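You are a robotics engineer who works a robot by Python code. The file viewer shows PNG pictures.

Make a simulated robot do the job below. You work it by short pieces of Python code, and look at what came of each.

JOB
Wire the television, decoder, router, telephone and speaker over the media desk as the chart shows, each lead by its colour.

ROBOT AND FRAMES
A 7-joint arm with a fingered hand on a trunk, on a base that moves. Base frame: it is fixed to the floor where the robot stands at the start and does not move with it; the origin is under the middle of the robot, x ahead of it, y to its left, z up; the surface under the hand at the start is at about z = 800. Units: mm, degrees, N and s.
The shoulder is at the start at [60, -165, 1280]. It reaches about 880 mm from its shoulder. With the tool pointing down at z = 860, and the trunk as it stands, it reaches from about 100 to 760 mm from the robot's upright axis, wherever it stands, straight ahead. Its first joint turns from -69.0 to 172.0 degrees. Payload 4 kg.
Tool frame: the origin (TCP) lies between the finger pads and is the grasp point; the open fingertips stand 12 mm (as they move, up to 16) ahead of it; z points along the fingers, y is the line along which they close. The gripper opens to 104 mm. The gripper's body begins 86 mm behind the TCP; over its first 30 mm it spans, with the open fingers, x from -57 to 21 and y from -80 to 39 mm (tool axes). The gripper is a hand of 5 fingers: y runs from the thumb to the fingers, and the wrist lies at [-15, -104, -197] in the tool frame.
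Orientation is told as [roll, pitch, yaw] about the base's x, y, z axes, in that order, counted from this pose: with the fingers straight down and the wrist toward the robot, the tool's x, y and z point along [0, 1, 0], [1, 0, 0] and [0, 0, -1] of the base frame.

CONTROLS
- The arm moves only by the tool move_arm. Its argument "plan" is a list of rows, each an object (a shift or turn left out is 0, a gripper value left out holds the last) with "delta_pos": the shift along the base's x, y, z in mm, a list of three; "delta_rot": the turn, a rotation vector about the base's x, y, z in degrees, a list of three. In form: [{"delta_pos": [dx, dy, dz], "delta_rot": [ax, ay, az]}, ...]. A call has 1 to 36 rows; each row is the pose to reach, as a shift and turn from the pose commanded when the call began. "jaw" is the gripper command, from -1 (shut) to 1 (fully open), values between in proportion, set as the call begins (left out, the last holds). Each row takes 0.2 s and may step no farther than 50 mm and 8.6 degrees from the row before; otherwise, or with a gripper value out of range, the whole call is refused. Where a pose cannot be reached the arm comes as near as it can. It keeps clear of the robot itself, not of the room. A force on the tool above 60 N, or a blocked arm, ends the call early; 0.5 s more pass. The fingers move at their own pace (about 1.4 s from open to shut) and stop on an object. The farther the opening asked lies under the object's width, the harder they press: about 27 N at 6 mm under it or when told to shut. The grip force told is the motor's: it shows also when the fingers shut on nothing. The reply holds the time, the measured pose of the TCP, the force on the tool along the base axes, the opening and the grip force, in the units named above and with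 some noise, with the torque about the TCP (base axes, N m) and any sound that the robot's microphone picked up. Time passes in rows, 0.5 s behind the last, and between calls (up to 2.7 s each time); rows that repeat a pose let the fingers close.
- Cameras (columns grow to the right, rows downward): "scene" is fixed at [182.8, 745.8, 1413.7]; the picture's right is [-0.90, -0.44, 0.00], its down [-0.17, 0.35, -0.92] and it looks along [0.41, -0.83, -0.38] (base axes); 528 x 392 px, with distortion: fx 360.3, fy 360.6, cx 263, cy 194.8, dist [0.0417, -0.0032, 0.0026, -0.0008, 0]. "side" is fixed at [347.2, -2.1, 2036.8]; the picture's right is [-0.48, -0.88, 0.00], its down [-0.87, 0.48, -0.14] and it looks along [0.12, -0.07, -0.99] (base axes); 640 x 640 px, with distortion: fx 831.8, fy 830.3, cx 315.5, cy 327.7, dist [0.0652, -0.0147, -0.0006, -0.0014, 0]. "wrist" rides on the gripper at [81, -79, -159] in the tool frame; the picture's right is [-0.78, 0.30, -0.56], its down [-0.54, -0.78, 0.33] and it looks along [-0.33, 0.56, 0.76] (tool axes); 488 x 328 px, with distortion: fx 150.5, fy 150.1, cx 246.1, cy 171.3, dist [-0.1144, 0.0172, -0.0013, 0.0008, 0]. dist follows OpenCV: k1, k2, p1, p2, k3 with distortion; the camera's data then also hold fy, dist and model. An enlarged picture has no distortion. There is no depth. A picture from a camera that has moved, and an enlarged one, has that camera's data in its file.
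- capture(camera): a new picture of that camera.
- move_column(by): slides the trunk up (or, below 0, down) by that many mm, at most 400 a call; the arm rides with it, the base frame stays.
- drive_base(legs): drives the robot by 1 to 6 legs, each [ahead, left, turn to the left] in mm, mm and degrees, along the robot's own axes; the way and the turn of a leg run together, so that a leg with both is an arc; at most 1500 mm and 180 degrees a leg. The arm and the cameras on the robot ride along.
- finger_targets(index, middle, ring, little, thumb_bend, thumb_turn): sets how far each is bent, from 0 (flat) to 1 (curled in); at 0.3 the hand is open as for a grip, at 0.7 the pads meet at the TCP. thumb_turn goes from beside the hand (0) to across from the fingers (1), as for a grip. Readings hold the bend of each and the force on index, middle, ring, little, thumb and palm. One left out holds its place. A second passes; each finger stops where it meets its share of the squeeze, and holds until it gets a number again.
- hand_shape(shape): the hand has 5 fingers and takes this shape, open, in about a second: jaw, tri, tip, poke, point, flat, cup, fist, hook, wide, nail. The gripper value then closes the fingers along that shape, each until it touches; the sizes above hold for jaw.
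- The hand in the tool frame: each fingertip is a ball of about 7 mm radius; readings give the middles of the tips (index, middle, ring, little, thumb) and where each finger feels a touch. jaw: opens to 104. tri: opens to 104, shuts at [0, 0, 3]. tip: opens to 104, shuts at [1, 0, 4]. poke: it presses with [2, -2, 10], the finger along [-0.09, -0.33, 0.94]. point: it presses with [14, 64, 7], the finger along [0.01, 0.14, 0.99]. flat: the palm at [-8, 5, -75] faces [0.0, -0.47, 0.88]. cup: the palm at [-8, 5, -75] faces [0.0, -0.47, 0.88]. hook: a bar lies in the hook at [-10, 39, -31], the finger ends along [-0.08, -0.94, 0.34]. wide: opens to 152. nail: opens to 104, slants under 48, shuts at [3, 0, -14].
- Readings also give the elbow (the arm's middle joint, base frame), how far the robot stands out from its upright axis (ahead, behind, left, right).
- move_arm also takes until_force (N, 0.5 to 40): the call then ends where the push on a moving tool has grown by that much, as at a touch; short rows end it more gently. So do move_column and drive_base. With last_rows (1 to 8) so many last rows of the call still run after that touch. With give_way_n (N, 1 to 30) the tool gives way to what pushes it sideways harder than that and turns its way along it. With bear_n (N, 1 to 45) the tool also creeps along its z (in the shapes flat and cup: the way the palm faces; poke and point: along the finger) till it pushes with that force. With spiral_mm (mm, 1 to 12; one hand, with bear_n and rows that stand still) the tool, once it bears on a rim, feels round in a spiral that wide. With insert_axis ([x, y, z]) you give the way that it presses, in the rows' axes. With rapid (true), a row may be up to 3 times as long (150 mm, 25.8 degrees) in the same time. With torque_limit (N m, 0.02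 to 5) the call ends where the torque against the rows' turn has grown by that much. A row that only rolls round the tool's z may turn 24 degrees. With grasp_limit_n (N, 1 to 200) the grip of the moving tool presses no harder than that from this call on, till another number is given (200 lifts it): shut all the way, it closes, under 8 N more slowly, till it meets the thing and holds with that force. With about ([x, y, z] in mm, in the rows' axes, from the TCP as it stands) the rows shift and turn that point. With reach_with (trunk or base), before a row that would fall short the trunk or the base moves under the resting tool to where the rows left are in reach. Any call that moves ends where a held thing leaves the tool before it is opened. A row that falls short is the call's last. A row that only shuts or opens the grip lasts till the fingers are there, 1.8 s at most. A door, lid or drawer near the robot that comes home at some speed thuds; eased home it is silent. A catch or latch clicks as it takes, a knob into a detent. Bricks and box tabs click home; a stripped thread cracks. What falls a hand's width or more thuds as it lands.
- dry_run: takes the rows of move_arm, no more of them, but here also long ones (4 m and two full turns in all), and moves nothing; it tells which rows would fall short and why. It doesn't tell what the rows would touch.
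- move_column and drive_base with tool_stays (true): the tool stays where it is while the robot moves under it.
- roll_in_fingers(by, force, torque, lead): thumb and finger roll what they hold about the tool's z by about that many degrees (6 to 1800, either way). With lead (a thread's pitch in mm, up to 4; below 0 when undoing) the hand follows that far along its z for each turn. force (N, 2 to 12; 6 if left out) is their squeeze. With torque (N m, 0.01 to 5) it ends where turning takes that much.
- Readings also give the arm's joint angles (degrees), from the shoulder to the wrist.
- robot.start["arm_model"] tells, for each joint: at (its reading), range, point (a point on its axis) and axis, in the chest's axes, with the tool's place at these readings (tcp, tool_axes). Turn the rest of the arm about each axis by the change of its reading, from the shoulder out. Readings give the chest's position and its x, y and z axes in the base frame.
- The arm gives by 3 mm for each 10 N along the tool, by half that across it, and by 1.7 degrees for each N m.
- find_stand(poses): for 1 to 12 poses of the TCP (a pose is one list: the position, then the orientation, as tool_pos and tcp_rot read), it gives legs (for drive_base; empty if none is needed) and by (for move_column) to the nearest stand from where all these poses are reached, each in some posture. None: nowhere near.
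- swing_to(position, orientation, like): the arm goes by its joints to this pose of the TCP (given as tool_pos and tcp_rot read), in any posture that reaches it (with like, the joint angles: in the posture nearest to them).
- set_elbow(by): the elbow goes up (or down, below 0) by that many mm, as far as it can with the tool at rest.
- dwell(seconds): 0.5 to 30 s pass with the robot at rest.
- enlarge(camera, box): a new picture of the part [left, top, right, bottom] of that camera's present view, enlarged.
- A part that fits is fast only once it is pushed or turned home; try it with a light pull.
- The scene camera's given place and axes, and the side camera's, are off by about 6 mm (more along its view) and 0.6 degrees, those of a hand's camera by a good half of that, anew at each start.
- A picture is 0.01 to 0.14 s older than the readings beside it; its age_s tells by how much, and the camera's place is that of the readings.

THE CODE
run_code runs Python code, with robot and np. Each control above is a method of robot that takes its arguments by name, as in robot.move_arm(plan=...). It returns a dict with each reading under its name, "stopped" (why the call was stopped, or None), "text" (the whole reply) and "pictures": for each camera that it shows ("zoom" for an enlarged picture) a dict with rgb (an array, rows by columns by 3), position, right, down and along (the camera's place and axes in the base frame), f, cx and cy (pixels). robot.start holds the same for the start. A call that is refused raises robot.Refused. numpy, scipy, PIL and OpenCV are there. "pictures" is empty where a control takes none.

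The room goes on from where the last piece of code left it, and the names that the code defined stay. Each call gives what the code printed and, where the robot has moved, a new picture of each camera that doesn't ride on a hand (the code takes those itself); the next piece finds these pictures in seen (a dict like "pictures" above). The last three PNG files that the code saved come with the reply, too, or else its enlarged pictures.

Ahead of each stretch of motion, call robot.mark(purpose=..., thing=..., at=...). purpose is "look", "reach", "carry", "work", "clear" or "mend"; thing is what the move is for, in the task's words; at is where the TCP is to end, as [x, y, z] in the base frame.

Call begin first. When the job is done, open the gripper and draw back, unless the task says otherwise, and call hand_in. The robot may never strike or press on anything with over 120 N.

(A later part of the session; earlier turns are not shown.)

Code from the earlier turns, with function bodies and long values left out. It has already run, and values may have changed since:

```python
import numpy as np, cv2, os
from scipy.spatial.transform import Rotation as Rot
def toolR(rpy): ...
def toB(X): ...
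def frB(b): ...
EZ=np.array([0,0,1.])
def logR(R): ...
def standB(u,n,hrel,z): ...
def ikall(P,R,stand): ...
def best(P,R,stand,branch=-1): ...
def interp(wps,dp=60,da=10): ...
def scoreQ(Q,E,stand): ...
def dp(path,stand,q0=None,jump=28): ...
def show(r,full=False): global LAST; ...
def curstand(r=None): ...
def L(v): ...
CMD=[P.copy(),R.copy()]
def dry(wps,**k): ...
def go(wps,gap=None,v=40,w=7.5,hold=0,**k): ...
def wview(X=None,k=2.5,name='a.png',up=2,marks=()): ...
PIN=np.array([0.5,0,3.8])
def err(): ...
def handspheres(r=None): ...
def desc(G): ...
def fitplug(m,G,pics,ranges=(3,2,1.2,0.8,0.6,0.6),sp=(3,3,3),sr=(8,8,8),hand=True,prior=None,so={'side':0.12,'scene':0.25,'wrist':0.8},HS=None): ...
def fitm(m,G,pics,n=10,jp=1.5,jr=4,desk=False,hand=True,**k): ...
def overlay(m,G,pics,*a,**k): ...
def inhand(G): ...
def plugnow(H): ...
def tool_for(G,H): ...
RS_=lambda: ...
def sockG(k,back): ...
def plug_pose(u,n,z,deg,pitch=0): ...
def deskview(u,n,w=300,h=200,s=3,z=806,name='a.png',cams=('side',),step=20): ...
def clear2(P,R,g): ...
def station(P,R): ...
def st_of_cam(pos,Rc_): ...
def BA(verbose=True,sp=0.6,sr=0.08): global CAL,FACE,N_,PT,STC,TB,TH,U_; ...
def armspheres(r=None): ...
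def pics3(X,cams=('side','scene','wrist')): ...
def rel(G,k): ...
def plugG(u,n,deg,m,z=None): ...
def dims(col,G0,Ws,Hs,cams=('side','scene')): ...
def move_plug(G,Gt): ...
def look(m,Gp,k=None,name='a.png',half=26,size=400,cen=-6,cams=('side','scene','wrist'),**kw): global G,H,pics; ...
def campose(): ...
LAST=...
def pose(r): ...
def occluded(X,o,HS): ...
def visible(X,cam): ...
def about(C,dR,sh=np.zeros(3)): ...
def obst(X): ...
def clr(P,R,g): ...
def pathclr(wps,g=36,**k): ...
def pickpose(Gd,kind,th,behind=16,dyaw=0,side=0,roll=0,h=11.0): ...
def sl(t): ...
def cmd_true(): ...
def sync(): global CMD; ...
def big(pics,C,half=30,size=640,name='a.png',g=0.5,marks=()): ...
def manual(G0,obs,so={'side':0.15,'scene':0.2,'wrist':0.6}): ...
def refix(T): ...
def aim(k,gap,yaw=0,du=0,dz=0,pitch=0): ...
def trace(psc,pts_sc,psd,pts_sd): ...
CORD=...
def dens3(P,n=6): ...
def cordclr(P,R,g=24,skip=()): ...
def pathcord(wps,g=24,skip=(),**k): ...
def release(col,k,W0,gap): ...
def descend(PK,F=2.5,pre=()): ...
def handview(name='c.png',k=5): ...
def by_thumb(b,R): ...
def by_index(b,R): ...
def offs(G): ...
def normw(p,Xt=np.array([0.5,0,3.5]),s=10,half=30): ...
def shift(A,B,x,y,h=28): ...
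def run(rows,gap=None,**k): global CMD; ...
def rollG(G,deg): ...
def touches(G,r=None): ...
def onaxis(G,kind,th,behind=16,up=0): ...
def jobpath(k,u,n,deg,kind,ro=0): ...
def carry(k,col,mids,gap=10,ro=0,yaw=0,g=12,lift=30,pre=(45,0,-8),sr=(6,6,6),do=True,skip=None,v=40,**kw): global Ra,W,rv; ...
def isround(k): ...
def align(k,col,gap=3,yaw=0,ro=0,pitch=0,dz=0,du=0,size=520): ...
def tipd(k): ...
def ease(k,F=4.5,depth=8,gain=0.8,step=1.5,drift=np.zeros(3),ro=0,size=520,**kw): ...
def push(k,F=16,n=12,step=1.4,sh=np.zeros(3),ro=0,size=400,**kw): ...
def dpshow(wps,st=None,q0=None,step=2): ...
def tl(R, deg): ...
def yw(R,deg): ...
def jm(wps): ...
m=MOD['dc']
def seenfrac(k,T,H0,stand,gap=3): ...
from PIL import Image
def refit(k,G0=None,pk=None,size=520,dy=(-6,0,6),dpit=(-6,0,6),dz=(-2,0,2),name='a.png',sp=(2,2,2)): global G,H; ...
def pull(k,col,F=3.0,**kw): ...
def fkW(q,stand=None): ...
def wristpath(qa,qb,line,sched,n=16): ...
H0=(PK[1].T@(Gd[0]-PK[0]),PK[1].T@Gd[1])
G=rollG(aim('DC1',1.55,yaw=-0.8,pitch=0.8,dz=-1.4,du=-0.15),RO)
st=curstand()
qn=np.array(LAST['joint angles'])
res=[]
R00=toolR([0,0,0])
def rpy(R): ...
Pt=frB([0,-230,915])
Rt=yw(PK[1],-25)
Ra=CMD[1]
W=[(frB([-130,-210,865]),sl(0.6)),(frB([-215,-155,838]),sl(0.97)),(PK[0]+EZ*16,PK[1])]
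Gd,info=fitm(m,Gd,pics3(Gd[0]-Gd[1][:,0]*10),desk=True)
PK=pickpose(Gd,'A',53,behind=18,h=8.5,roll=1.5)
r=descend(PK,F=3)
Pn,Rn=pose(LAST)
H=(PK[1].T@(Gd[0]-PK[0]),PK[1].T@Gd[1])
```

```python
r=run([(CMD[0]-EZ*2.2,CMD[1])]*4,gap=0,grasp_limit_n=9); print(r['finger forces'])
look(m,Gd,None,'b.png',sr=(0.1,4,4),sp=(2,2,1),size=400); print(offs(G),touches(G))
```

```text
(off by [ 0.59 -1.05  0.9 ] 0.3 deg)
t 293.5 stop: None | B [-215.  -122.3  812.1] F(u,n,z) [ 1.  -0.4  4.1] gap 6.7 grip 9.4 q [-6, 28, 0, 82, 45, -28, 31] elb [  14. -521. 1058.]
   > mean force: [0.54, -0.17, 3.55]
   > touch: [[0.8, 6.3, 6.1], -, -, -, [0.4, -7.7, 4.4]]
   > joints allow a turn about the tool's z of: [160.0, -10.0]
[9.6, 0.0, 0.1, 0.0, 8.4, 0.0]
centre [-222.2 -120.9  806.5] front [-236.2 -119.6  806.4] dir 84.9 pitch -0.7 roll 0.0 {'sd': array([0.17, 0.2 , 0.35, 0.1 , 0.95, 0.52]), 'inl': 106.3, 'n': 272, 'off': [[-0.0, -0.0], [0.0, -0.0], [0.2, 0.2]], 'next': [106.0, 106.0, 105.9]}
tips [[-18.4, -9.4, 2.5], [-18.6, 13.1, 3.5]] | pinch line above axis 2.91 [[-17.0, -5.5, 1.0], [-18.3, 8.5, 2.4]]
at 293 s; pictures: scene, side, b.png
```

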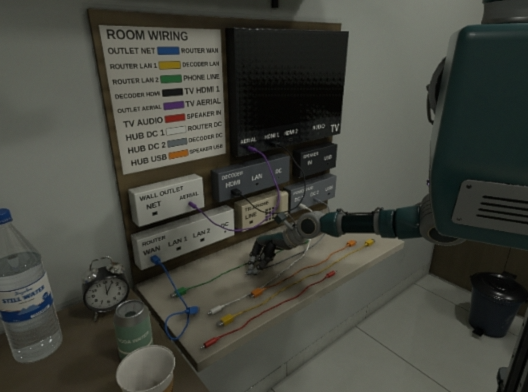

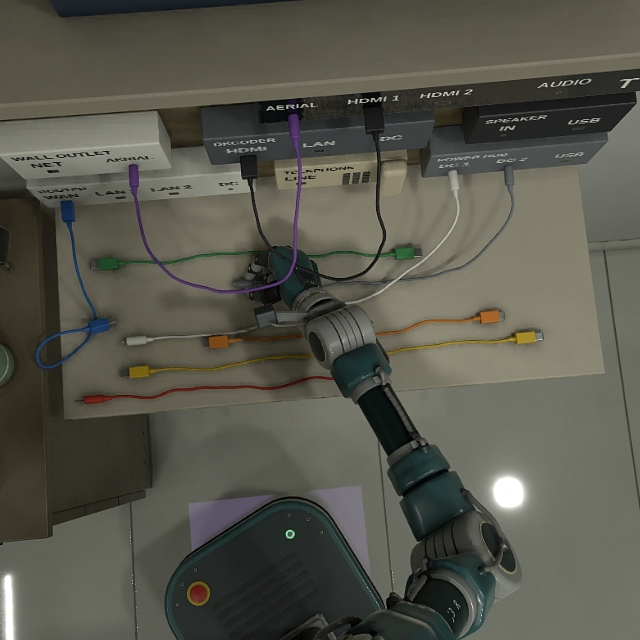

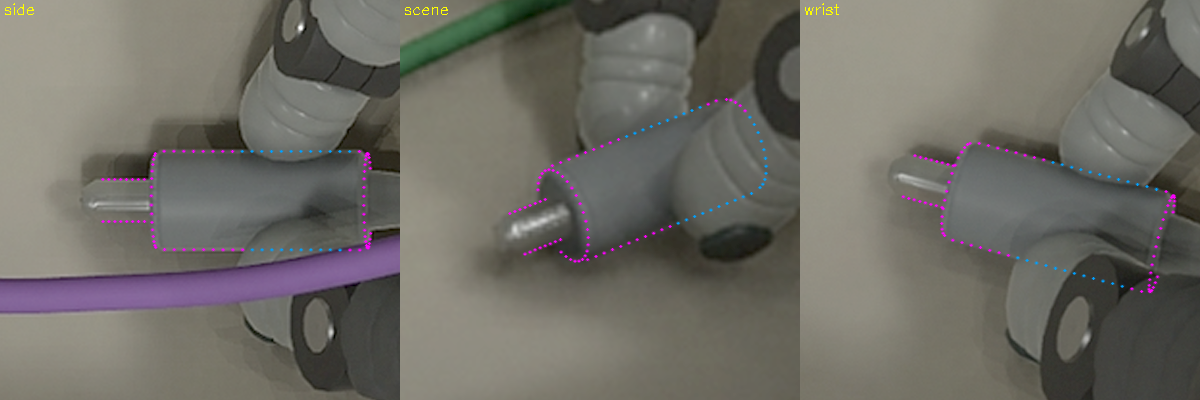

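```python
RO=75
carry('DDC','grey',[((-170,-180,848),0.08),((-35,-190,925),0.55)],gap=6,ro=RO,lift=14,pre=(50,8,-14),skip=('grey','blue'),v=46,sr=(0.1,8,8),grasp_limit_n=8)
```

```text
turn 109 [85.9, 117.8, 136.9, 139.8, 134.5, 133.9, 134.4, 135.8, 138.3, 132.5, 121.8, 110.1, 94.6, 78.3, 64.3, 49.1, 35.8, 23.6]
{'black': [20, 37, 38, 41, 45, 46, 53, 67, 65, 56, 41, 27, 26, 39, 57, 61, 67, 68], 'purple': [4, 38, 62, 71, 83, 101, 123, 132, 139, 139, 133, 128, 128, 132, 139, 147, 148, 146], 'white': [37, 28, 31, 32, 36, 42, 52, 61, 70, 79, 86, 92, 93, 91, 93, 98, 101, 103]}
margin 39.9 [ -7.  41.  34.  83.  70. -72. 118.]
18 rows: every row is in reach
t 297.6 stop: None | B [  -8.9  -36.3 1017.5] F(u,n,z) [0.5 0.8 0.4] gap 9.3 grip 3.8 q [-10, 44, 32, 84, 73, -68, 120] elb [  95. -490. 1124.]
   > touch: [[-0.7, 5.0, 5.8], -, -, -, [-1.0, -6.5, 4.6]]
   > joints allow a turn about the tool's z of: [80.0, -70.0]
[2.9, 0.0, 0.0, 0.1, 2.9, 0.0]
tip du -0.85 dn -6.17 dz 1.31 | yaw -2.6 pitch 2.9 roll 74.6 {'sd': array([0.2 , 0.29, 0.16, 0.1 , 0.42, 0.57]), 'inl': 130.6, 'n': 295, 'off': [[-0.0, -0.0], [-0.1, -0.1], [1.1, -0.4]], 'next': [130.0, 129.9, 129.9]}
tips [[-18.4, -9.2, 4.4], [-18.5, 14.0, 4.6]] | pinch line above axis 4.46 [[-18.3, -4.0, 2.2], [-18.7, 7.5, 3.3]]
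at 298 s; pictures: scene, side, a.png
```

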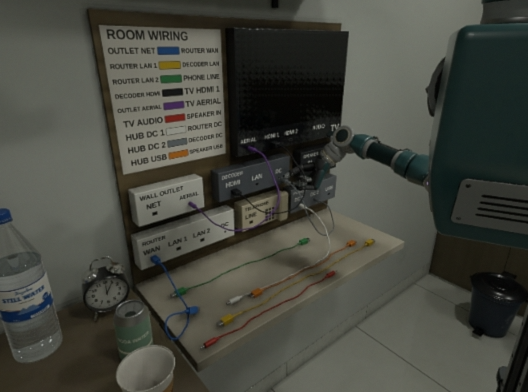

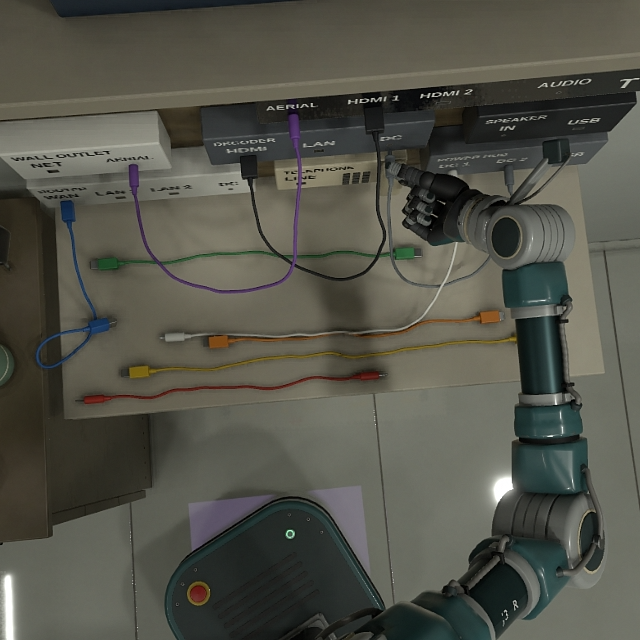

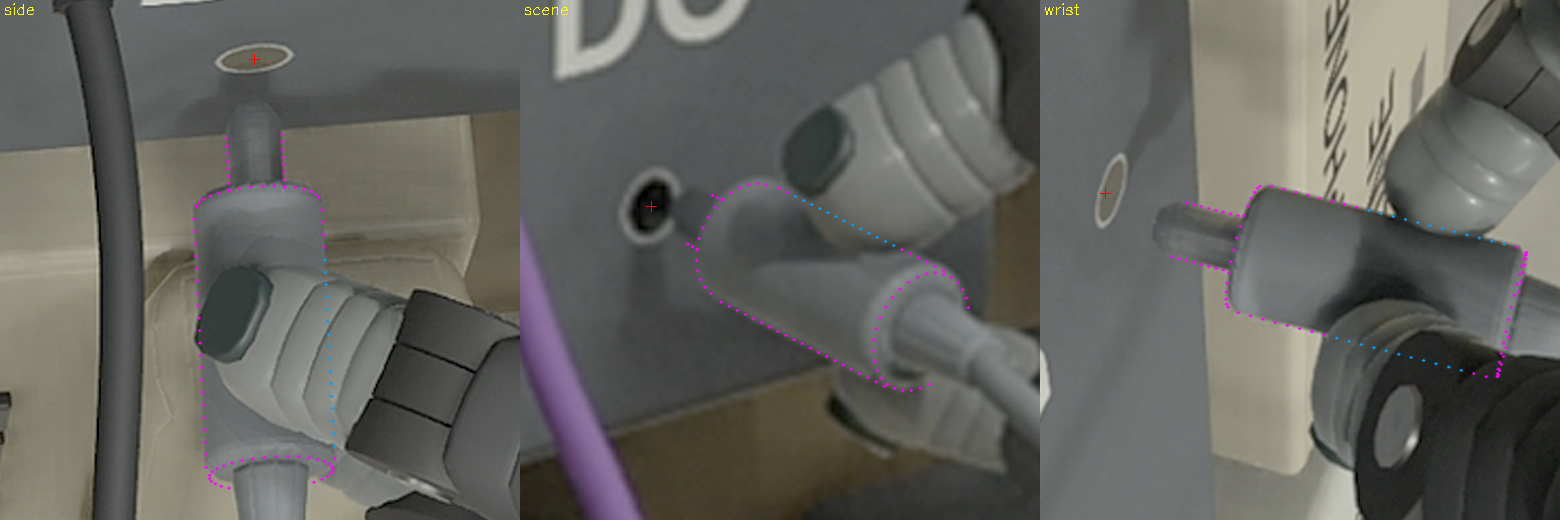

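```python
align('DDC','grey',1.5,ro=RO,yaw=1.0,pitch=-1.5)
```

```text
(off by [-0.87 -0.57 -0.75] 0.5 deg)
t 298.4 stop: None | B [  -6.8  -31.6 1017.1] F(u,n,z) [-0.3  0.3 -0.3] gap 9.5 grip 3.5 q [-5, 48, 29, 78, 76, -74, 118] elb [  99. -465. 1140.]
   > touch: [[-0.6, 5.0, 5.3], -, -, -, [-0.9, -6.0, 5.2]]
   > joints allow a turn about the tool's z of: [70.0, -70.0]
tip du -1.15 dn -0.77 dz 0.91 | yaw 1.9 pitch 0.4 roll 75.4 {'sd': array([0.2 , 0.26, 0.18, 0.1 , 0.48, 0.54]), 'inl': 135.6, 'n': 299, 'off': [[0.0, -0.0], [-0.0, 0.0], [0.1, 0.4]], 'next': [135.5, 135.2, 135.2]}
tips [[-20.1, -10.5, 4.1], [-19.2, 12.3, 5.0]] | pinch line above axis 4.51 [[-20.0, -5.2, 2.4], [-19.4, 5.7, 2.6]]
at 298 s; pictures: scene, side, a.png
```

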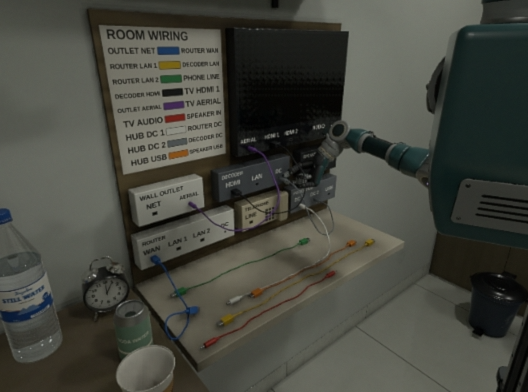

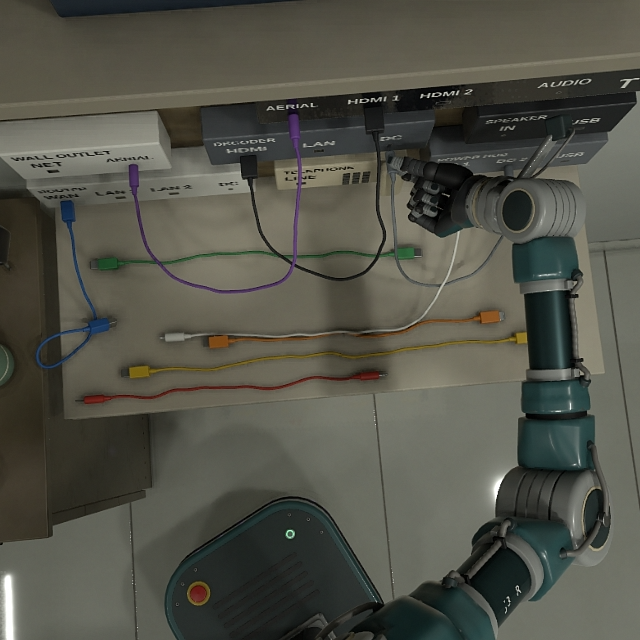

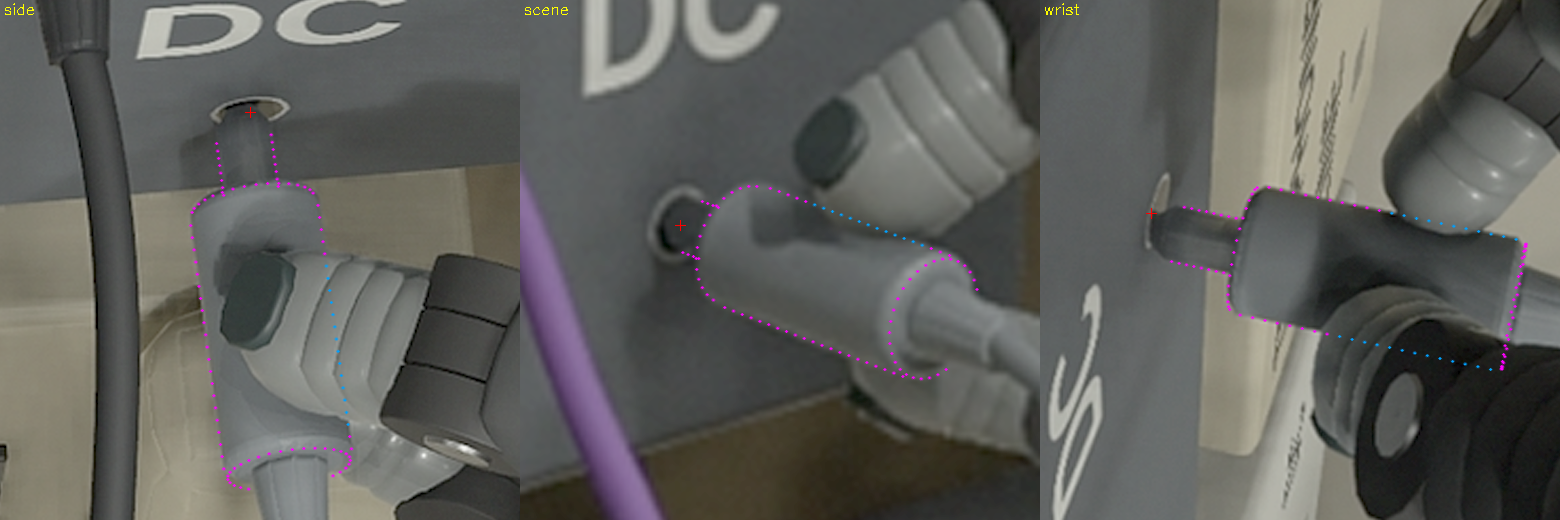

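```python
P,R=CMD
r=run([(P+U_*a+EZ*b+N_*c,R) for a,b,c in [(0.6,-0.2,2.5),(0.6,0,6),(0.5,0.4,10),(0.3,0.8,14),(0.2,1.0,18)]],until_force=15,grasp_limit_n=13); print(r['finger forces'])
pics=pics3(PT['DDC']-N_*12)
refit('DDC',G0=rollG(aim('DDC',-8.7 if 'snap' in r['text'] else -5),RO),dy=(-5,0,5),dpit=(0,5),dz=(0,),sp=(3,1,1))
```

```text
(resynced, off by 14.1 mm 0.5 deg)
t 299.5 stop: stopped in row 3: the held thing left the tool; the commanded pose is now the measured one | B [  -5.   -27.1 1017.4] F(u,n,z) [-0.5 -0.2 -0.5] gap 0.0 grip 6.4 q [-4, 48, 28, 77, 76, -74, 117] elb [ 100. -460. 1142.]
   > joints allow a turn about the tool's z of: [60.0, -70.0]
   > heard: thud
   > stopped in row 3: the held thing left the tool; the commanded pose is now the measured one
[0.1, 0.1, 0.1, 0.0, 0.0, 0.0]
tip du -1.58 dn 2.64 dz 0.81 | yaw 11.0 pitch 4.7 roll 73.8 36.9 251
tip du 1.69 dn 5.46 dz -0.48 | yaw -7.2 pitch -3.5 roll 74.5 26.4 217
tip du 1.57 dn 5.44 dz -0.59 | yaw -7.1 pitch -4.1 roll 74.2 24.2 214
tip du 1.14 dn 5.02 dz 1.27 | yaw -5.5 pitch 5.5 roll 74.1 22.5 232
tips [[-19.4, -2.7, 3.8], [-18.5, 8.8, 3.8]] | pinch line above axis 3.83 None
at 299 s; pictures: scene, side, a.png
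```

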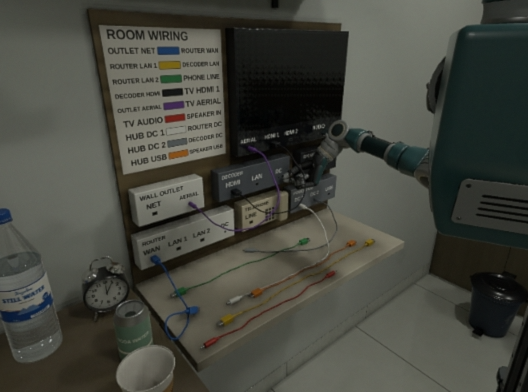

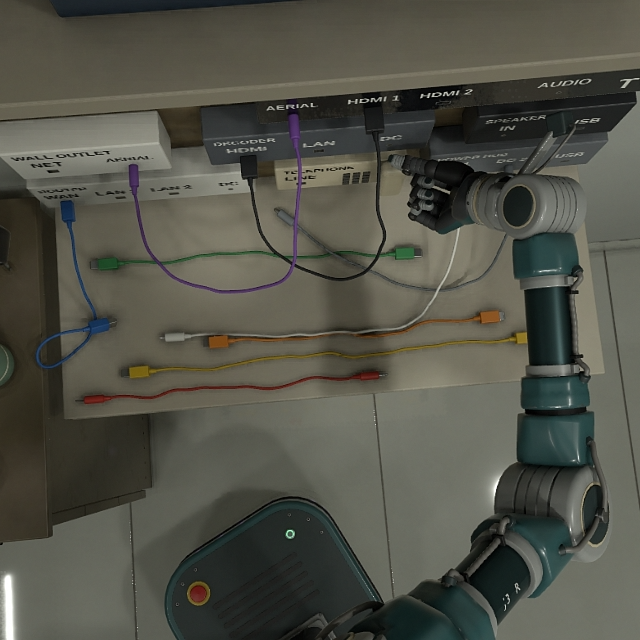

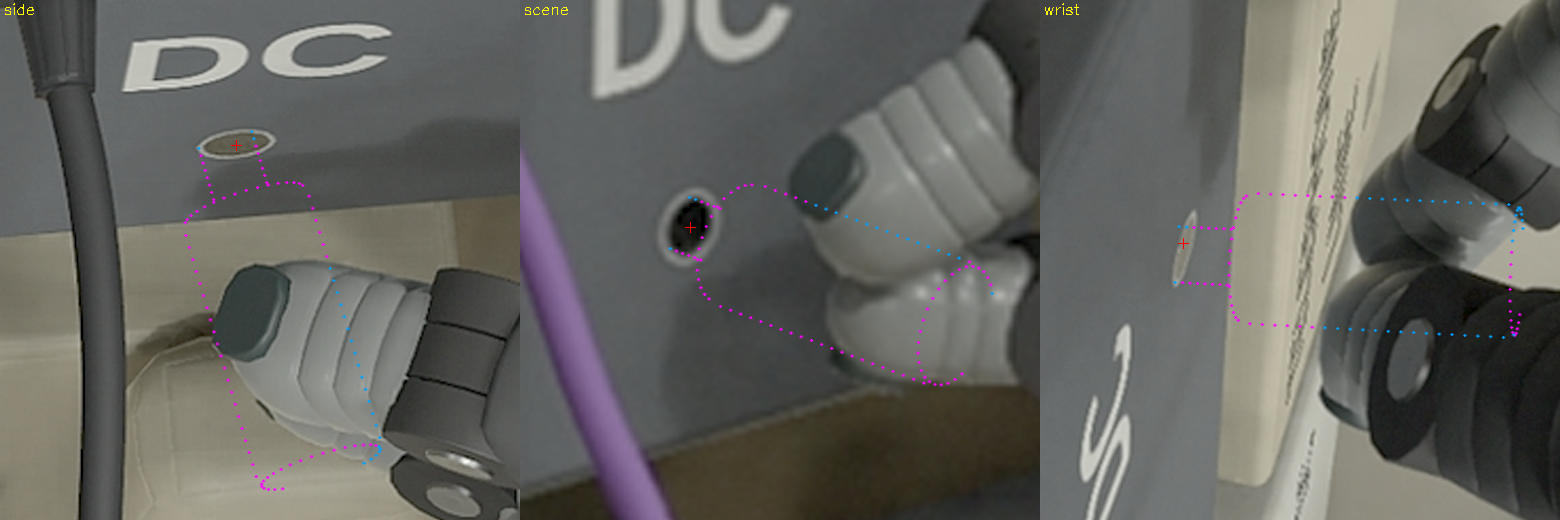

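```python
deskview(-80,-80,360,220,s=3.6,name='a.png',step=20)
p=robot.enlarge(camera='scene',box=[220,170,340,290])['pictures']['zoom']; Image.fromarray(p['rgb']).save('c.png')
```

```text
at 299 s; pictures: a.png, c.png
```

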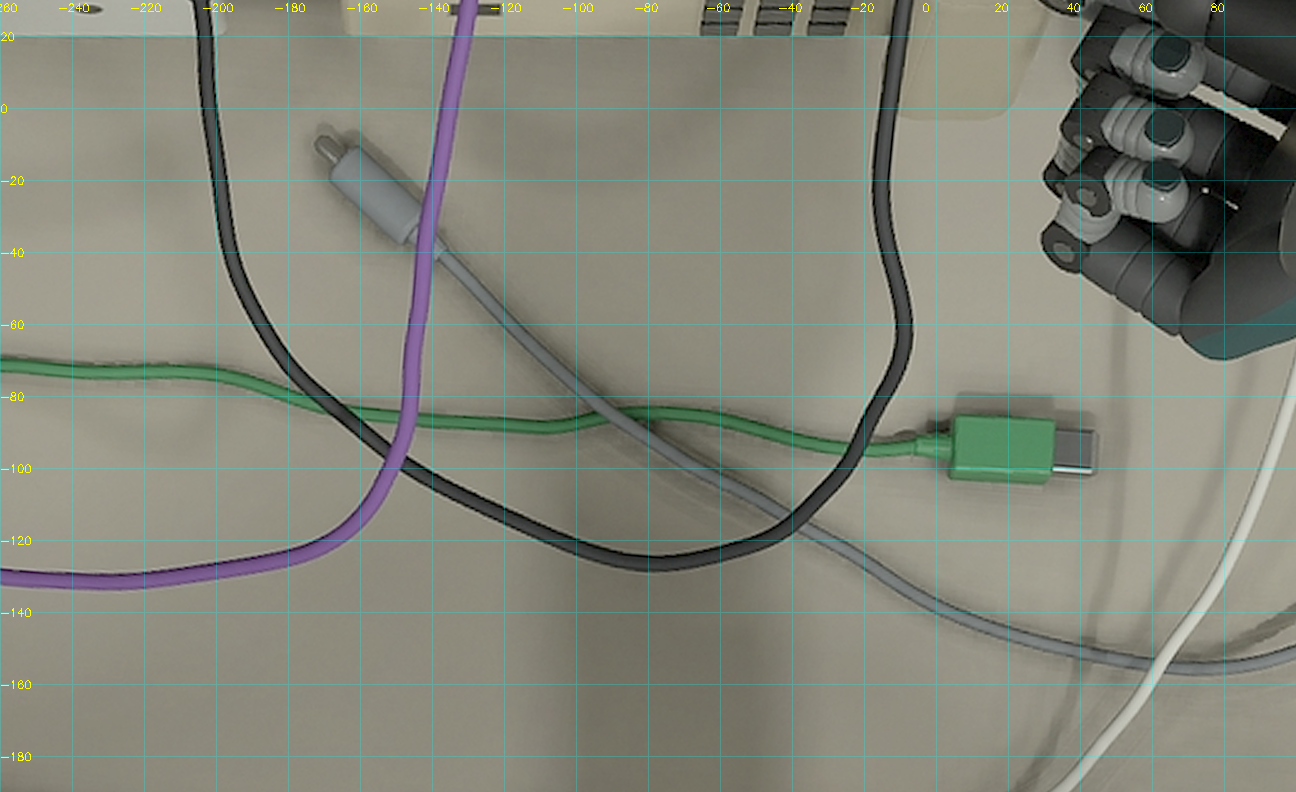

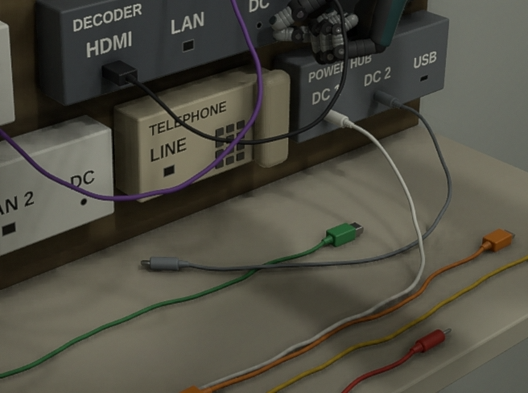

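```python
Gd=plugG(-155,-24,47,m); pk=pics3(Gd[0]-Gd[1][:,0]*10,('side','scene')); Gd,info=fitm(m,Gd,pk,desk=True,jp=3,jr=5,n=20); print(desc(Gd),info['inl']); overlay(m,Gd,pk,'a.png',half=30,size=300,cen=-10)
CORD['white']=np.array([[86,-40,889],[84,-80,878],[72,-130,845],[45,-180,812],[0,-205,803],[-100,-200,803],[-310,-193,803.]])
CORD['grey']=np.array([[166,-40,889],[160,-80,868],[130,-130,830],[70,-155,805],[0,-140,802],[-85,-88,806],[-138,-40,805.]])
for dh in (47,38,30,22):
  for th in (36,):
    PK=pickpose(Gd,'B',th,behind=16,h=7.5,roll=-1.0,dyaw=dh-47); b=best(*PK,st); print(dh,th,clr(*PK,26),cordclr(*PK,skip=('blue',)),round(b[0]),np.degrees(b[1]).round(),toB(PK[0]+PK[1]@np.array([81,-79,-159.])).round(),toB(PK[0]+PK[1]@np.array([-15,-104,-197.])).round())
H0=(PK[1].T@(plugG(-155,-24,22,m)[0]-PK[0]),PK[1].T@plugG(-155,-24,22,m)[1])
for ro in (-20,0,20,35,50):
    T2=tool_for(rollG(aim('DDC',-9),ro),H0); b=best(*T2,st); print(ro,clr(*T2,10),cordclr(*T2,skip=('blue','purple')),round(b[0]),None if b[1] is None else np.degrees(b[1]).round(),seenfrac('DDC',tool_for(rollG(aim('DDC',3),ro),H0),H0,st))
```

```text
centre [-154.5  -24.7  806.5] front [-164.8  -15.2  806.4] dir 47.4 pitch -0.2 roll 0.0 67.6
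Traceback (most recent call last):
  File "code181", line 6, in <module>
    PK=pickpose(Gd,'B',th,behind=16,h=7.5,roll=-1.0,dyaw=dh-47); b=best(*PK,st); print(dh,th,clr(*PK,26),cordclr(*PK,skip=('blue',)),round(b[0]),np.degrees(b[1]).round(),toB(PK[0]+PK[1]@np.array([81,-79,-159.])).round(),toB(PK[0]+PK[1]@np.array([-15,-104,-197.])).round())
                                                                                                                                                 ~~~~~~~~~~^^^^^^
TypeError: loop of ufunc does not support argument 0 of type NoneType which has no callable degrees method
at 299 s; pictures: a.png
```

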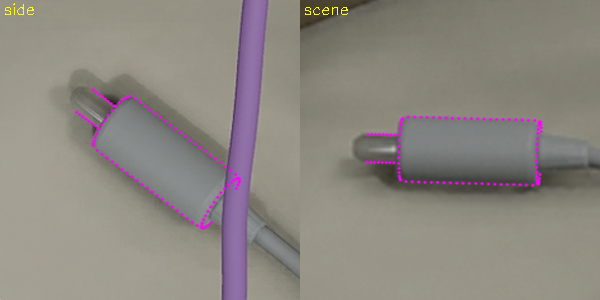

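```python
def bq(P,R,s=None,br=-1):
    b=best(P,R,s or curstand(),br); return (round(b[0]),None if b[1] is None else np.degrees(b[1]).round().astype(int).tolist())
for dh in (47,38,30,22,12):
    PK=pickpose(Gd,'B',36,behind=16,h=7.5,roll=-1.0,dyaw=dh-47); print(dh,clr(*PK,26),cordclr(*PK,skip=('blue',)),bq(*PK),bq(*PK,br=1),toB(PK[0]+PK[1]@np.array([-15,-104,-197.])).round())
G22=plugG(-155,-24,22,m); PK=pickpose(G22,'B',36,behind=16,h=7.5); H0=(PK[1].T@(G22[0]-PK[0]),PK[1].T@G22[1])
for ro in (-20,0,20,35,50):
    T2=tool_for(rollG(aim('DDC',-9),ro),H0); print(ro,clr(*T2,10),cordclr(*T2,skip=('blue','purple')),bq(*T2),bq(*T2,br=1),seenfrac('DDC',tool_for(rollG(aim('DDC',3),ro),H0),H0,st))
```

```text
47 (-12.5, 13, 4.9) {'black': (85, 9), 'purple': (137, 9), 'grey': (17, 11), 'white': (25, 14)} (-99, None) (-99, None) [ 32. -52. 936.]
38 (9.5, 13, 4.9) {'black': (70, 13), 'purple': (132, 9), 'grey': (15, 14), 'white': (23, 14)} (-99, None) (-99, None) [ 26. -80. 936.]
30 (28.4, 13, 4.9) {'black': (54, 13), 'purple': (127, 12), 'grey': (6, 14), 'white': (26, 14)} (15, [48, 41, -129, 24, -131, -65, 157]) (22, [47, 42, -125, 24, 44, 65, -22]) [  16. -105.  936.]
22 (34.0, 8, 4.9) {'black': (39, 13), 'purple': (122, 12), 'grey': (10, 11), 'white': (25, 14)} (21, [51, 47, -126, 39, -127, -53, 150]) (37, [44, 50, -105, 39, 35, 49, -25]) [   4. -127.  936.]
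12 (35.1, 8, 4.9) {'black': (24, 13), 'purple': (115, 12), 'grey': (6, 10), 'white': (10, 14)} (31, [49, 52, -115, 51, -121, -41, 141]) (49, [41, 54, -98, 51, 44, 37, -34]) [ -16. -153.  936.]
-20 (5.4, 2, 99.0) {'black': (-12, 12), 'grey': (200, 11), 'white': (147, 11)} (51, [-14, 53, 19, 93, 69, -46, -104]) (51, [-14, 53, 19, 93, -111, 46, 76]) [[16, 11, 4], [-1, -6, -6]]
0 (5.4, 2, 99.0) {'black': (4, 9), 'grey': (191, 10), 'white': (141, 11)} (52, [-10, 43, 29, 85, 89, -52, -120]) (58, [-8, 41, 31, 85, -94, 55, 59]) [[10, 4, -3], [0, -2, -2]]
20 (5.4, 2, 99.0) {'black': (22, 3), 'grey': (176, 14), 'white': (132, 10)} (44, [2, 31, 44, 74, 92, -70, -128]) (63, [2, 84, -44, 74, 37, 42, -10]) [[12, 7, -7], [0, -5, 4]]
35 (5.4, 2, 99.0) {'black': (33, 9), 'grey': (158, 14), 'white': (125, 10)} (41, [3, 31, 44, 65, 107, -72, -131]) (61, [-4, 75, -33, 65, 33, 54, 0]) [[12, 7, -6], [-1, -6, 7]]
50 (5.4, 2, 99.0) {'black': (45, 9), 'grey': (129, 13), 'white': (114, 13)} (39, [6, 32, 43, 54, 120, -75, -133]) (52, [-6, 58, -7, 54, 8, 63, 19]) [[10, 5, -3], [0, -3, 7]]
at 299 s; pictures: none, as the robot has not moved
```

```python
def dpb(path,stand,br):
    global scoreQ
    s0=scoreQ
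    try:
        scoreQ=lambda Q,E,s: np.where(Q[:,5]*br>0.12,s0(Q,E,s),-99)
        return dp(path,stand,jump=32)
    finally: scoreQ=s0
J3={'greyL':('DDC',-155,-24,30,'B',15),'whiteL':('RDC',-320,-193,72,'B',0),'orangeR':('HUSB',136,-202,-90,'B'),'orangeL_A':('SUSB',-10,-205,90,'A'),'orangeL_B':('SUSB',-10,-205,90,'B'),'redR':('SIN',-52,-274,-90,'B'),'redL':('AUDIO',-40,-245,60,'B')}
PJ={k:interp(jobpath(*a),100,15) for k,a in J3.items()}; out=[]
for u in (-250,-170,-90,-10):
  for n in (-700,-620):
    for h in (0,20,40):
      for z in (1180,1270,1360):
        s=standB(u,n,h,z); v=[(round(float(dpb(p,s,-1)[0])),round(float(dpb(p,s,1)[0]))) for p in list(PJ.values())[:2]]; out.append((min(x[0] for x in v),min(x[1] for x in v),u,n,h,z,v))
print(list(PJ)); out.sort(key=lambda x:-x[0]); [print(o) for o in out[:8]]; out.sort(key=lambda x:-x[1]); print(); [print(o) for o in out[:8]];
```

```text
['greyL', 'whiteL', 'orangeR', 'orangeL_A', 'orangeL_B', 'redR', 'redL']
(28, 15, -170, -700, 20, 1180, [(28, 28), (28, 15)])
(26, 26, -250, -700, 20, 1180, [(33, 36), (26, 26)])
(25, 16, -170, -700, 0, 1180, [(36, 36), (25, 16)])
(25, 7, -90, -700, 0, 1180, [(32, 32), (25, 7)])
(23, 28, -250, -700, 0, 1180, [(30, 43), (23, 28)])
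(22, 4, -90, -700, 20, 1180, [(22, 22), (32, 4)])
(21, 20, -250, -620, 0, 1180, [(28, 28), (21, 20)])
(21, 6, -90, -700, 40, 1270, [(23, 23), (21, 6)])

(9, 37, -250, -700, 40, 1360, [(21, 37), (9, 44)])
(7, 32, -250, -620, 40, 1360, [(17, 39), (7, 32)])
(12, 30, -250, -700, 40, 1270, [(18, 41), (12, 30)])
(4, 30, -250, -620, 20, 1360, [(7, 38), (4, 30)])
(12, 29, -250, -700, 20, 1270, [(18, 41), (12, 29)])
(23, 28, -250, -700, 0, 1180, [(30, 43), (23, 28)])
(12, 28, -170, -620, 40, 1360, [(29, 29), (12, 28)])
(8, 28, -250, -700, 0, 1270, [(12, 37), (8, 28)])
at 299 s; pictures: none, as the robot has not moved
```

```python
for z in (1160,1220,1280):
  s=(st[0],st[1],st[2],z)
  for nm in ('greyL','whiteL'):
    for br in (-1,1):
        v,Q=dpb(PJ[nm],s,br)
        if Q is not None: print(z,nm,br,round(v),Q[1].round().astype(int).tolist(),fkW(Q[1],s)[2][3].round(),Q[-1].round().astype(int).tolist(),fkW(Q[-1],s)[2][3].round())
```

```text
1160 greyL -1 34 [7, 49, 6, 77, 104, -65, -138] [  75. -419.  943.] [-12, 58, 42, 92, 103, -59, -98] [ 139. -460.  992.]
1160 greyL 1 36 [8, 61, -11, 77, -58, 53, 37] [ 110. -405.  997.] [-24, 64, 44, 92, -67, 51, 78] [ 164. -472. 1030.]
1160 whiteL -1 23 [13, 44, -12, 92, 105, -83, -145] [  39. -405.  923.] [10, 53, -8, 105, 55, -42, -64] [  83. -403.  964.]
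1160 whiteL 1 23 [24, 59, -38, 92, -57, 67, 28] [  79. -367.  997.] [10, 53, -8, 105, -125, 42, 116] [  83. -403.  964.]
1220 greyL -1 26 [10, 36, 15, 68, 91, -73, -145] [  18. -425.  957.] [-18, 57, 38, 90, 110, -52, -108] [ 144. -478. 1048.]
1220 greyL 1 38 [15, 61, -29, 68, -43, 48, 22] [ 101. -389. 1060.] [-21, 59, 38, 90, -67, 49, 71] [ 152. -480. 1061.]
1220 whiteL -1 20 [10, 28, 1, 84, 89, -94, -152] [ -22. -438.  931.] [7, 30, 8, 100, 51, -51, -87] [  -2. -448.  934.]
1220 whiteL 1 28 [31, 58, -54, 84, -49, 61, 16] [  67. -353. 1061.] [7, 48, -8, 100, -126, 36, 109] [  70. -420.  997.]
1280 greyL -1 16 [13, 33, 13, 57, 91, -71, -156] [  -0. -417. 1011.] [-18, 54, 32, 86, 115, -48, -118] [ 138. -486. 1096.]
1280 greyL 1 43 [13, 46, -12, 57, -62, 58, 20] [  50. -403. 1053.] [-16, 52, 33, 86, -69, 51, 64] [ 130. -485. 1084.]
1280 whiteL -1 10 [11, 29, -6, 73, 92, -88, -161] [ -21. -434.  993.] [5, 26, 8, 93, 53, -45, -97] [ -17. -465.  981.]
1280 whiteL 1 32 [45, 56, -84, 73, -29, 55, -2] [  38. -321. 1137.] [5, 38, -3, 93, -124, 36, 94] [  32. -446. 1014.]
at 299 s; pictures: none, as the robot has not moved
```

```python
PK=pickpose(Gd,'B',36,behind=15,h=7.5,roll=-1.0,dyaw=29-47.4)
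Ra=CMD[1]; rv=logR(PK[1]@Ra.T); print(np.degrees(rv).round(),np.degrees(np.linalg.norm(rv)))
W=[(CMD[0]-CMD[1][:,2]*45,Ra),(frB([55,-140,1055]),sl(0.4)),(frB([15,-205,1075]),PK[1])]
print(pathclr(W,g=26)); print(pathcord(W,g=26,skip=('blue','purple'))); dpshow([tuple(CMD)]+W,step=2); dry(W)
print([cordclr(W[-1][0]-EZ*d,PK[1],skip=('blue','purple')) for d in (0,60,120,190)],clr(W[-1][0]-EZ*190,PK[1],26))
```

```text
[ 79.  47. -61.] 110.30485468228859
[22.3, 40.6, 54.6, 67.2, 79.8, 92.7, 105.8, 116.7, 123.9, 130.3, 133.3, 136.7, 140.7, 145.1, 149.9, 155.2, 159.1, 160.9]
{'black': [80, 85, 85, 83, 83, 84, 85, 82, 78, 73, 68, 65, 63, 63, 63, 65, 66, 67], 'grey': [138, 141, 149, 159, 169, 180, 192, 202, 212, 221, 229, 233, 237, 241, 245, 249, 252, 254], 'white': [103, 109, 118, 126, 135, 145, 156, 166, 174, 182, 190, 198, 202, 206, 210, 214, 218, 219]}
margin -99.0
[  -5.  -27. 1017.] [ -57.  115.  -13.   75.   42.   36. -132.] 9 best 53
[  37.  -73. 1035.] [ -45.  116.  -32.   80.   45.   44. -127.] 21 best 42
[  49. -118. 1048.] [ -37.  118.  -44.   86.   46.   53. -110.] 29 best 29
[  48. -151. 1058.] [-35. 120. -51.  89.  48.  61. -93.] 27 best 28
[  35. -172. 1065.] [-32. 121. -54.  93.  49.  66. -74.] 26 best 28
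[  22. -194. 1072.] [-34. 122. -56.  97.  55.  73. -59.] 25 best 29
[  15. -205. 1075.] [-63. 136. -55.  99.  78.  98. -60.] 3 best 30
18 rows: every row is in reach
[{'black': (67, 2), 'grey': (254, 11), 'white': (220, 11)}, {'black': (65, 2), 'grey': (201, 11), 'white': (169, 11)}, {'black': (80, 2), 'grey': (144, 11), 'white': (119, 11)}, {'black': (99, 7), 'grey': (79, 11), 'white': (59, 11)}] (144.2, 11, 79.8)
at 299 s; pictures: scene, side
```

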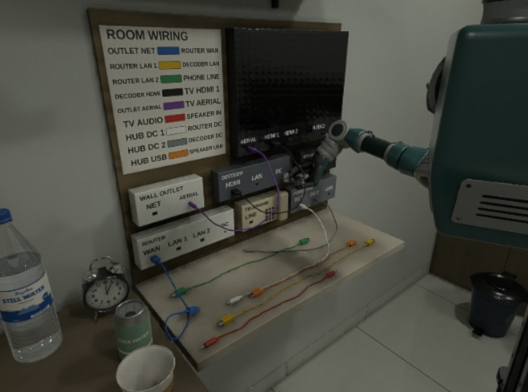

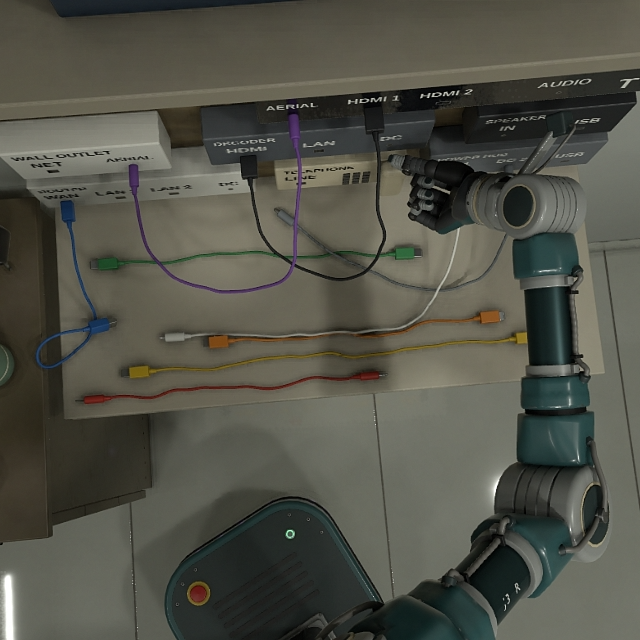

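```python
def swingsim(qa,Pt,Rt,pick,n=15,stand=None,keys=('black','purple','white','grey')):
    s=stand or curstand(); Q,E=ikall(Pt,Rt,s); Qd=np.degrees(Q); sc_=scoreQ(Q,E,s); out=[]
    for i in np.where(pick(Qd)&(sc_>8))[0][::2]:
        Ts=[fkW(qa+(Qd[i]-qa)*t,s) for t in np.linspace(0,1,n)]
        out.append((Qd[i].round().astype(int).tolist(),round(sc_[i]),'clr',min(clr(P,R,26)[0] for P,R,_ in Ts),'low',min(clr(P,R,26)[2] for P,R,_ in Ts),{k:min(cordclr(P,R)[k][0] for P,R,_ in Ts) for k in keys},[toB(P).round().astype(int).tolist() for P,R,_ in Ts[3:-1:4]]))
    return out
W=[(CMD[0]-CMD[1][:,2]*40,Ra),(frB([70,-150,1060]),Ra)]
v,Q=dp(interp([tuple(CMD)]+W,60,12),st,np.radians(LAST['joint angles']),jump=14); qa=Q[-1]; print(v,qa.round())
for b in ([0,-215,1075],[-40,-230,1075]):
    for o in swingsim(qa,frB(b),PK[1],lambda Q:(Q[:,5]<-10)&(np.abs(Q[:,2]-20)<35)&(Q[:,6]<0)): print(b,o)
```

```text
32.44001880820681 [-31.  42.  56.  93.  85. -83. 114.]
[0, -215, 1075] ([-56, 47, 54, 103, 128, -67, -148], 10, 'clr', 130.7, 'low', 99.0, {'black': 68, 'purple': 138, 'white': 163, 'grey': 184}, [[31, -194, 1072], [19, -241, 1061], [17, -235, 1054]])
[0, -215, 1075] ([-49, 44, 54, 103, 122, -73, -144], 17, 'clr', 130.6, 'low', 99.0, {'black': 68, 'purple': 138, 'white': 163, 'grey': 184}, [[30, -193, 1071], [18, -239, 1059], [17, -234, 1053]])
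[0, -215, 1075] ([-43, 40, 55, 103, 117, -78, -141], 23, 'clr', 130.6, 'low', 99.0, {'black': 68, 'purple': 138, 'white': 163, 'grey': 184}, [[30, -193, 1070], [17, -239, 1058], [17, -234, 1052]])
[-40, -230, 1075] ([-55, 44, 52, 111, 123, -64, -142], 11, 'clr', 131.0, 'low', 99.0, {'black': 64, 'purple': 116, 'white': 163, 'grey': 184}, [[23, -193, 1072], [0, -242, 1060], [-14, -242, 1054]])
[-40, -230, 1075] ([-48, 40, 52, 111, 117, -70, -139], 18, 'clr', 131.1, 'low', 99.0, {'black': 63, 'purple': 116, 'white': 163, 'grey': 184}, [[22, -193, 1071], [-2, -242, 1058], [-14, -243, 1052]])
[-40, -230, 1075] ([-41, 36, 53, 111, 112, -76, -136], 25, 'clr', 131.2, 'low', 99.0, {'black': 63, 'purple': 116, 'white': 163, 'grey': 184}, [[22, -194, 1070], [-3, -243, 1057], [-15, -244, 1051]])
[-40, -230, 1075] ([-35, 32, 54, 111, 107, -82, -133], 31, 'clr', 131.4, 'low', 99.0, {'black': 63, 'purple': 116, 'white': 163, 'grey': 184}, [[21, -194, 1069], [-4, -244, 1057], [-15, -244, 1051]])
at 299 s; pictures: none, as the robot has not moved
```

```python
robot.mark(purpose='mend',thing='fallen grey plug',at=L(PK[0]))
r=go(W,gap=27)
Pt=frB([-25,-215,1075])
r=robot.swing_to(position=L(Pt),orientation=[float(x) for x in rpy(PK[1])],like=[-35,33,52,107,108,-82,-135]); show(r); sync()
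if r['joint angles'][6]<-60 and r['joint angles'][5]<0:
    r=robot.move_column(by=-190); show(r); sync()
    W=[(frB([-95,-130,850]),PK[1]),(frB([-143,-45,832]),PK[1]),(PK[0]+EZ*16,PK[1])]
    print(pathclr(W,g=26)); print(pathcord(W,g=26,skip=('blue',))); dry(W+[PK]); dpshow([tuple(CMD)]+W+[PK])
```

```text
(off by [-0.29 -1.86 -1.7 ] 0.0 deg)
t 301.8 stop: None | B [  69.7 -151.9 1058.3] F(u,n,z) [ 0.6 -0.2  0. ] gap 27.7 grip 0.1 q [-29, 40, 56, 94, 83, -84, 114] elb [ 125. -569. 1140.]
   > joints allow a turn about the tool's z of: [100.0, -200.0]
t 307.1 stop: None | B [ -24.8 -212.2 1074.4] F(u,n,z) [ 0.7 -0.1  0.7] gap 27.7 grip 0.0 q [-32, 34, 54, 108, 107, -84, -134] elb [ 111. -605. 1124.]
t 309.9 stop: None | B [ -25.1 -214.2  885.3] F(u,n,z) [ 0.5 -0.7 -0.1] gap 27.7 grip 0.0 q [-33, 34, 54, 108, 108, -84, -134] elb [ 113. -609.  938.]
[157.5, 134.2, 116.6, 98.0, 71.8, 47.1, 31.3, 26.4]
{'black': [80, 63, 48, 31, 27, 30, 36, 40], 'purple': [147, 128, 110, 96, 92, 100, 109, 115], 'grey': [80, 64, 47, 32, 22, 17, 16, 20], 'white': [62, 54, 55, 55, 32, 23, 29, 33]}
8 rows: every row is in reach
margin 31.8
[ -25. -214.  885.] [ -34.   35.   54.  107.  109.  -83. -135.] 32 best 32
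[ -95. -130.  850.] [ -16.   39.   35.   98.   99.  -76. -133.] 39 best 39
[-143.  -45.  832.] [   2.   44.   16.   82.   98.  -69. -135.] 37 best 38
[-152.  -28.  810.] [   7.   44.   11.   76.   99.  -68. -139.] 33 best 33
[-152.  -28.  810.] [   7.   44.   11.   76.   99.  -68. -139.] 33 best 33
at 310 s; pictures: scene, side
```

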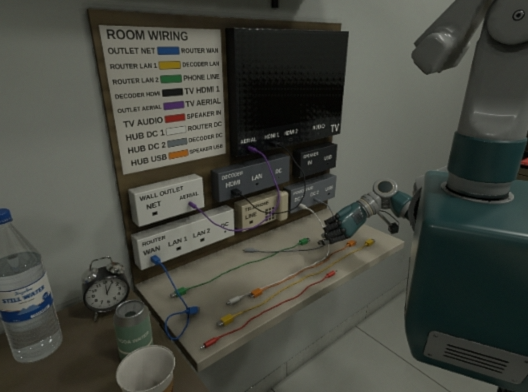

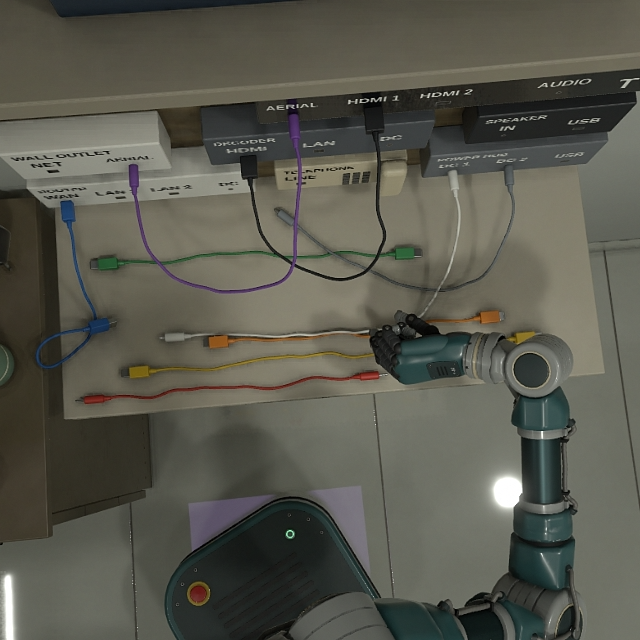

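```python
r=go(W,gap=25)
Gd,info=fitm(m,Gd,pics3(Gd[0]-Gd[1][:,0]*10),desk=True); print(desc(Gd),info['inl'],offs(Gd))
r=descend(PK,F=3); print(offs(Gd))
Pn,Rn=pose(LAST); print(((Pn+Rn@PIN-Gd[0])@Gd[1]).round(1))
wview(Gd[0]-Gd[1][:,0]*14,k=4,name='a.png')
```

```text
t 312.3 stop: None | B [-152.5  -26.9  826.4] F(u,n,z) [0.2 0.2 0.3] gap 22.0 grip 0.1 q [8, 42, 15, 78, 94, -71, -135] elb [  48. -426.  928.]
   > joints allow a turn about the tool's z of: [100.0, -210.0]
centre [-155.1  -23.8  806.4] front [-165.4  -14.3  806.3] dir 47.6 pitch -0.3 roll 0.0 92.4 tips [[-9.4, 18.4, 16.5], [-22.2, -18.7, 17.6]] | pinch line above axis 17.05
   (off by [0.61 0.81 1.06] 0.6 deg)
t 313.1 stop: None | B [-151.5  -27.4  814.7] F(u,n,z) [ 0.7  0.2 -0.2] gap 22.0 grip 0.0 q [8, 41, 14, 77, 94, -71, -137] elb [  45. -428.  921.]
   > joints allow a turn about the tool's z of: [100.0, -220.0]
   (resynced, off by 6.9 mm 0.4 deg)
t 314.9 stop: stopped in row 6: the force on the tool changed by as much as was asked; the commanded pose now lies on the row's line, as far along as the tool got | B [-152.   -28.5  810.5] F(u,n,z) [0.  0.2 2. ] gap 29.1 grip 0.0 q [8, 40, 14, 77, 94, -71, -137] elb [  42. -430.  919.]
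   > touch: [-, -, -, -, [3.5, -23.3, 11.2]]
   > joints allow a turn about the tool's z of: [110.0, -220.0]
   > stopped in row 6: the force on the tool changed by as much as was asked; the commanded pose now lies on the row's line, as far along as the tool got
[0.0, 0.0, 0.0, 0.0, 0.9, 0.0] [[-170.5, -35.8, 809.3], [-134.2, -16.6, 809.3]]
tips [[-10.7, 19.3, 3.0], [-24.7, -19.4, 2.8]] | pinch line above axis 2.91
[-16.8   0.5   1.5]
at 315 s; pictures: scene, side, a.png
```

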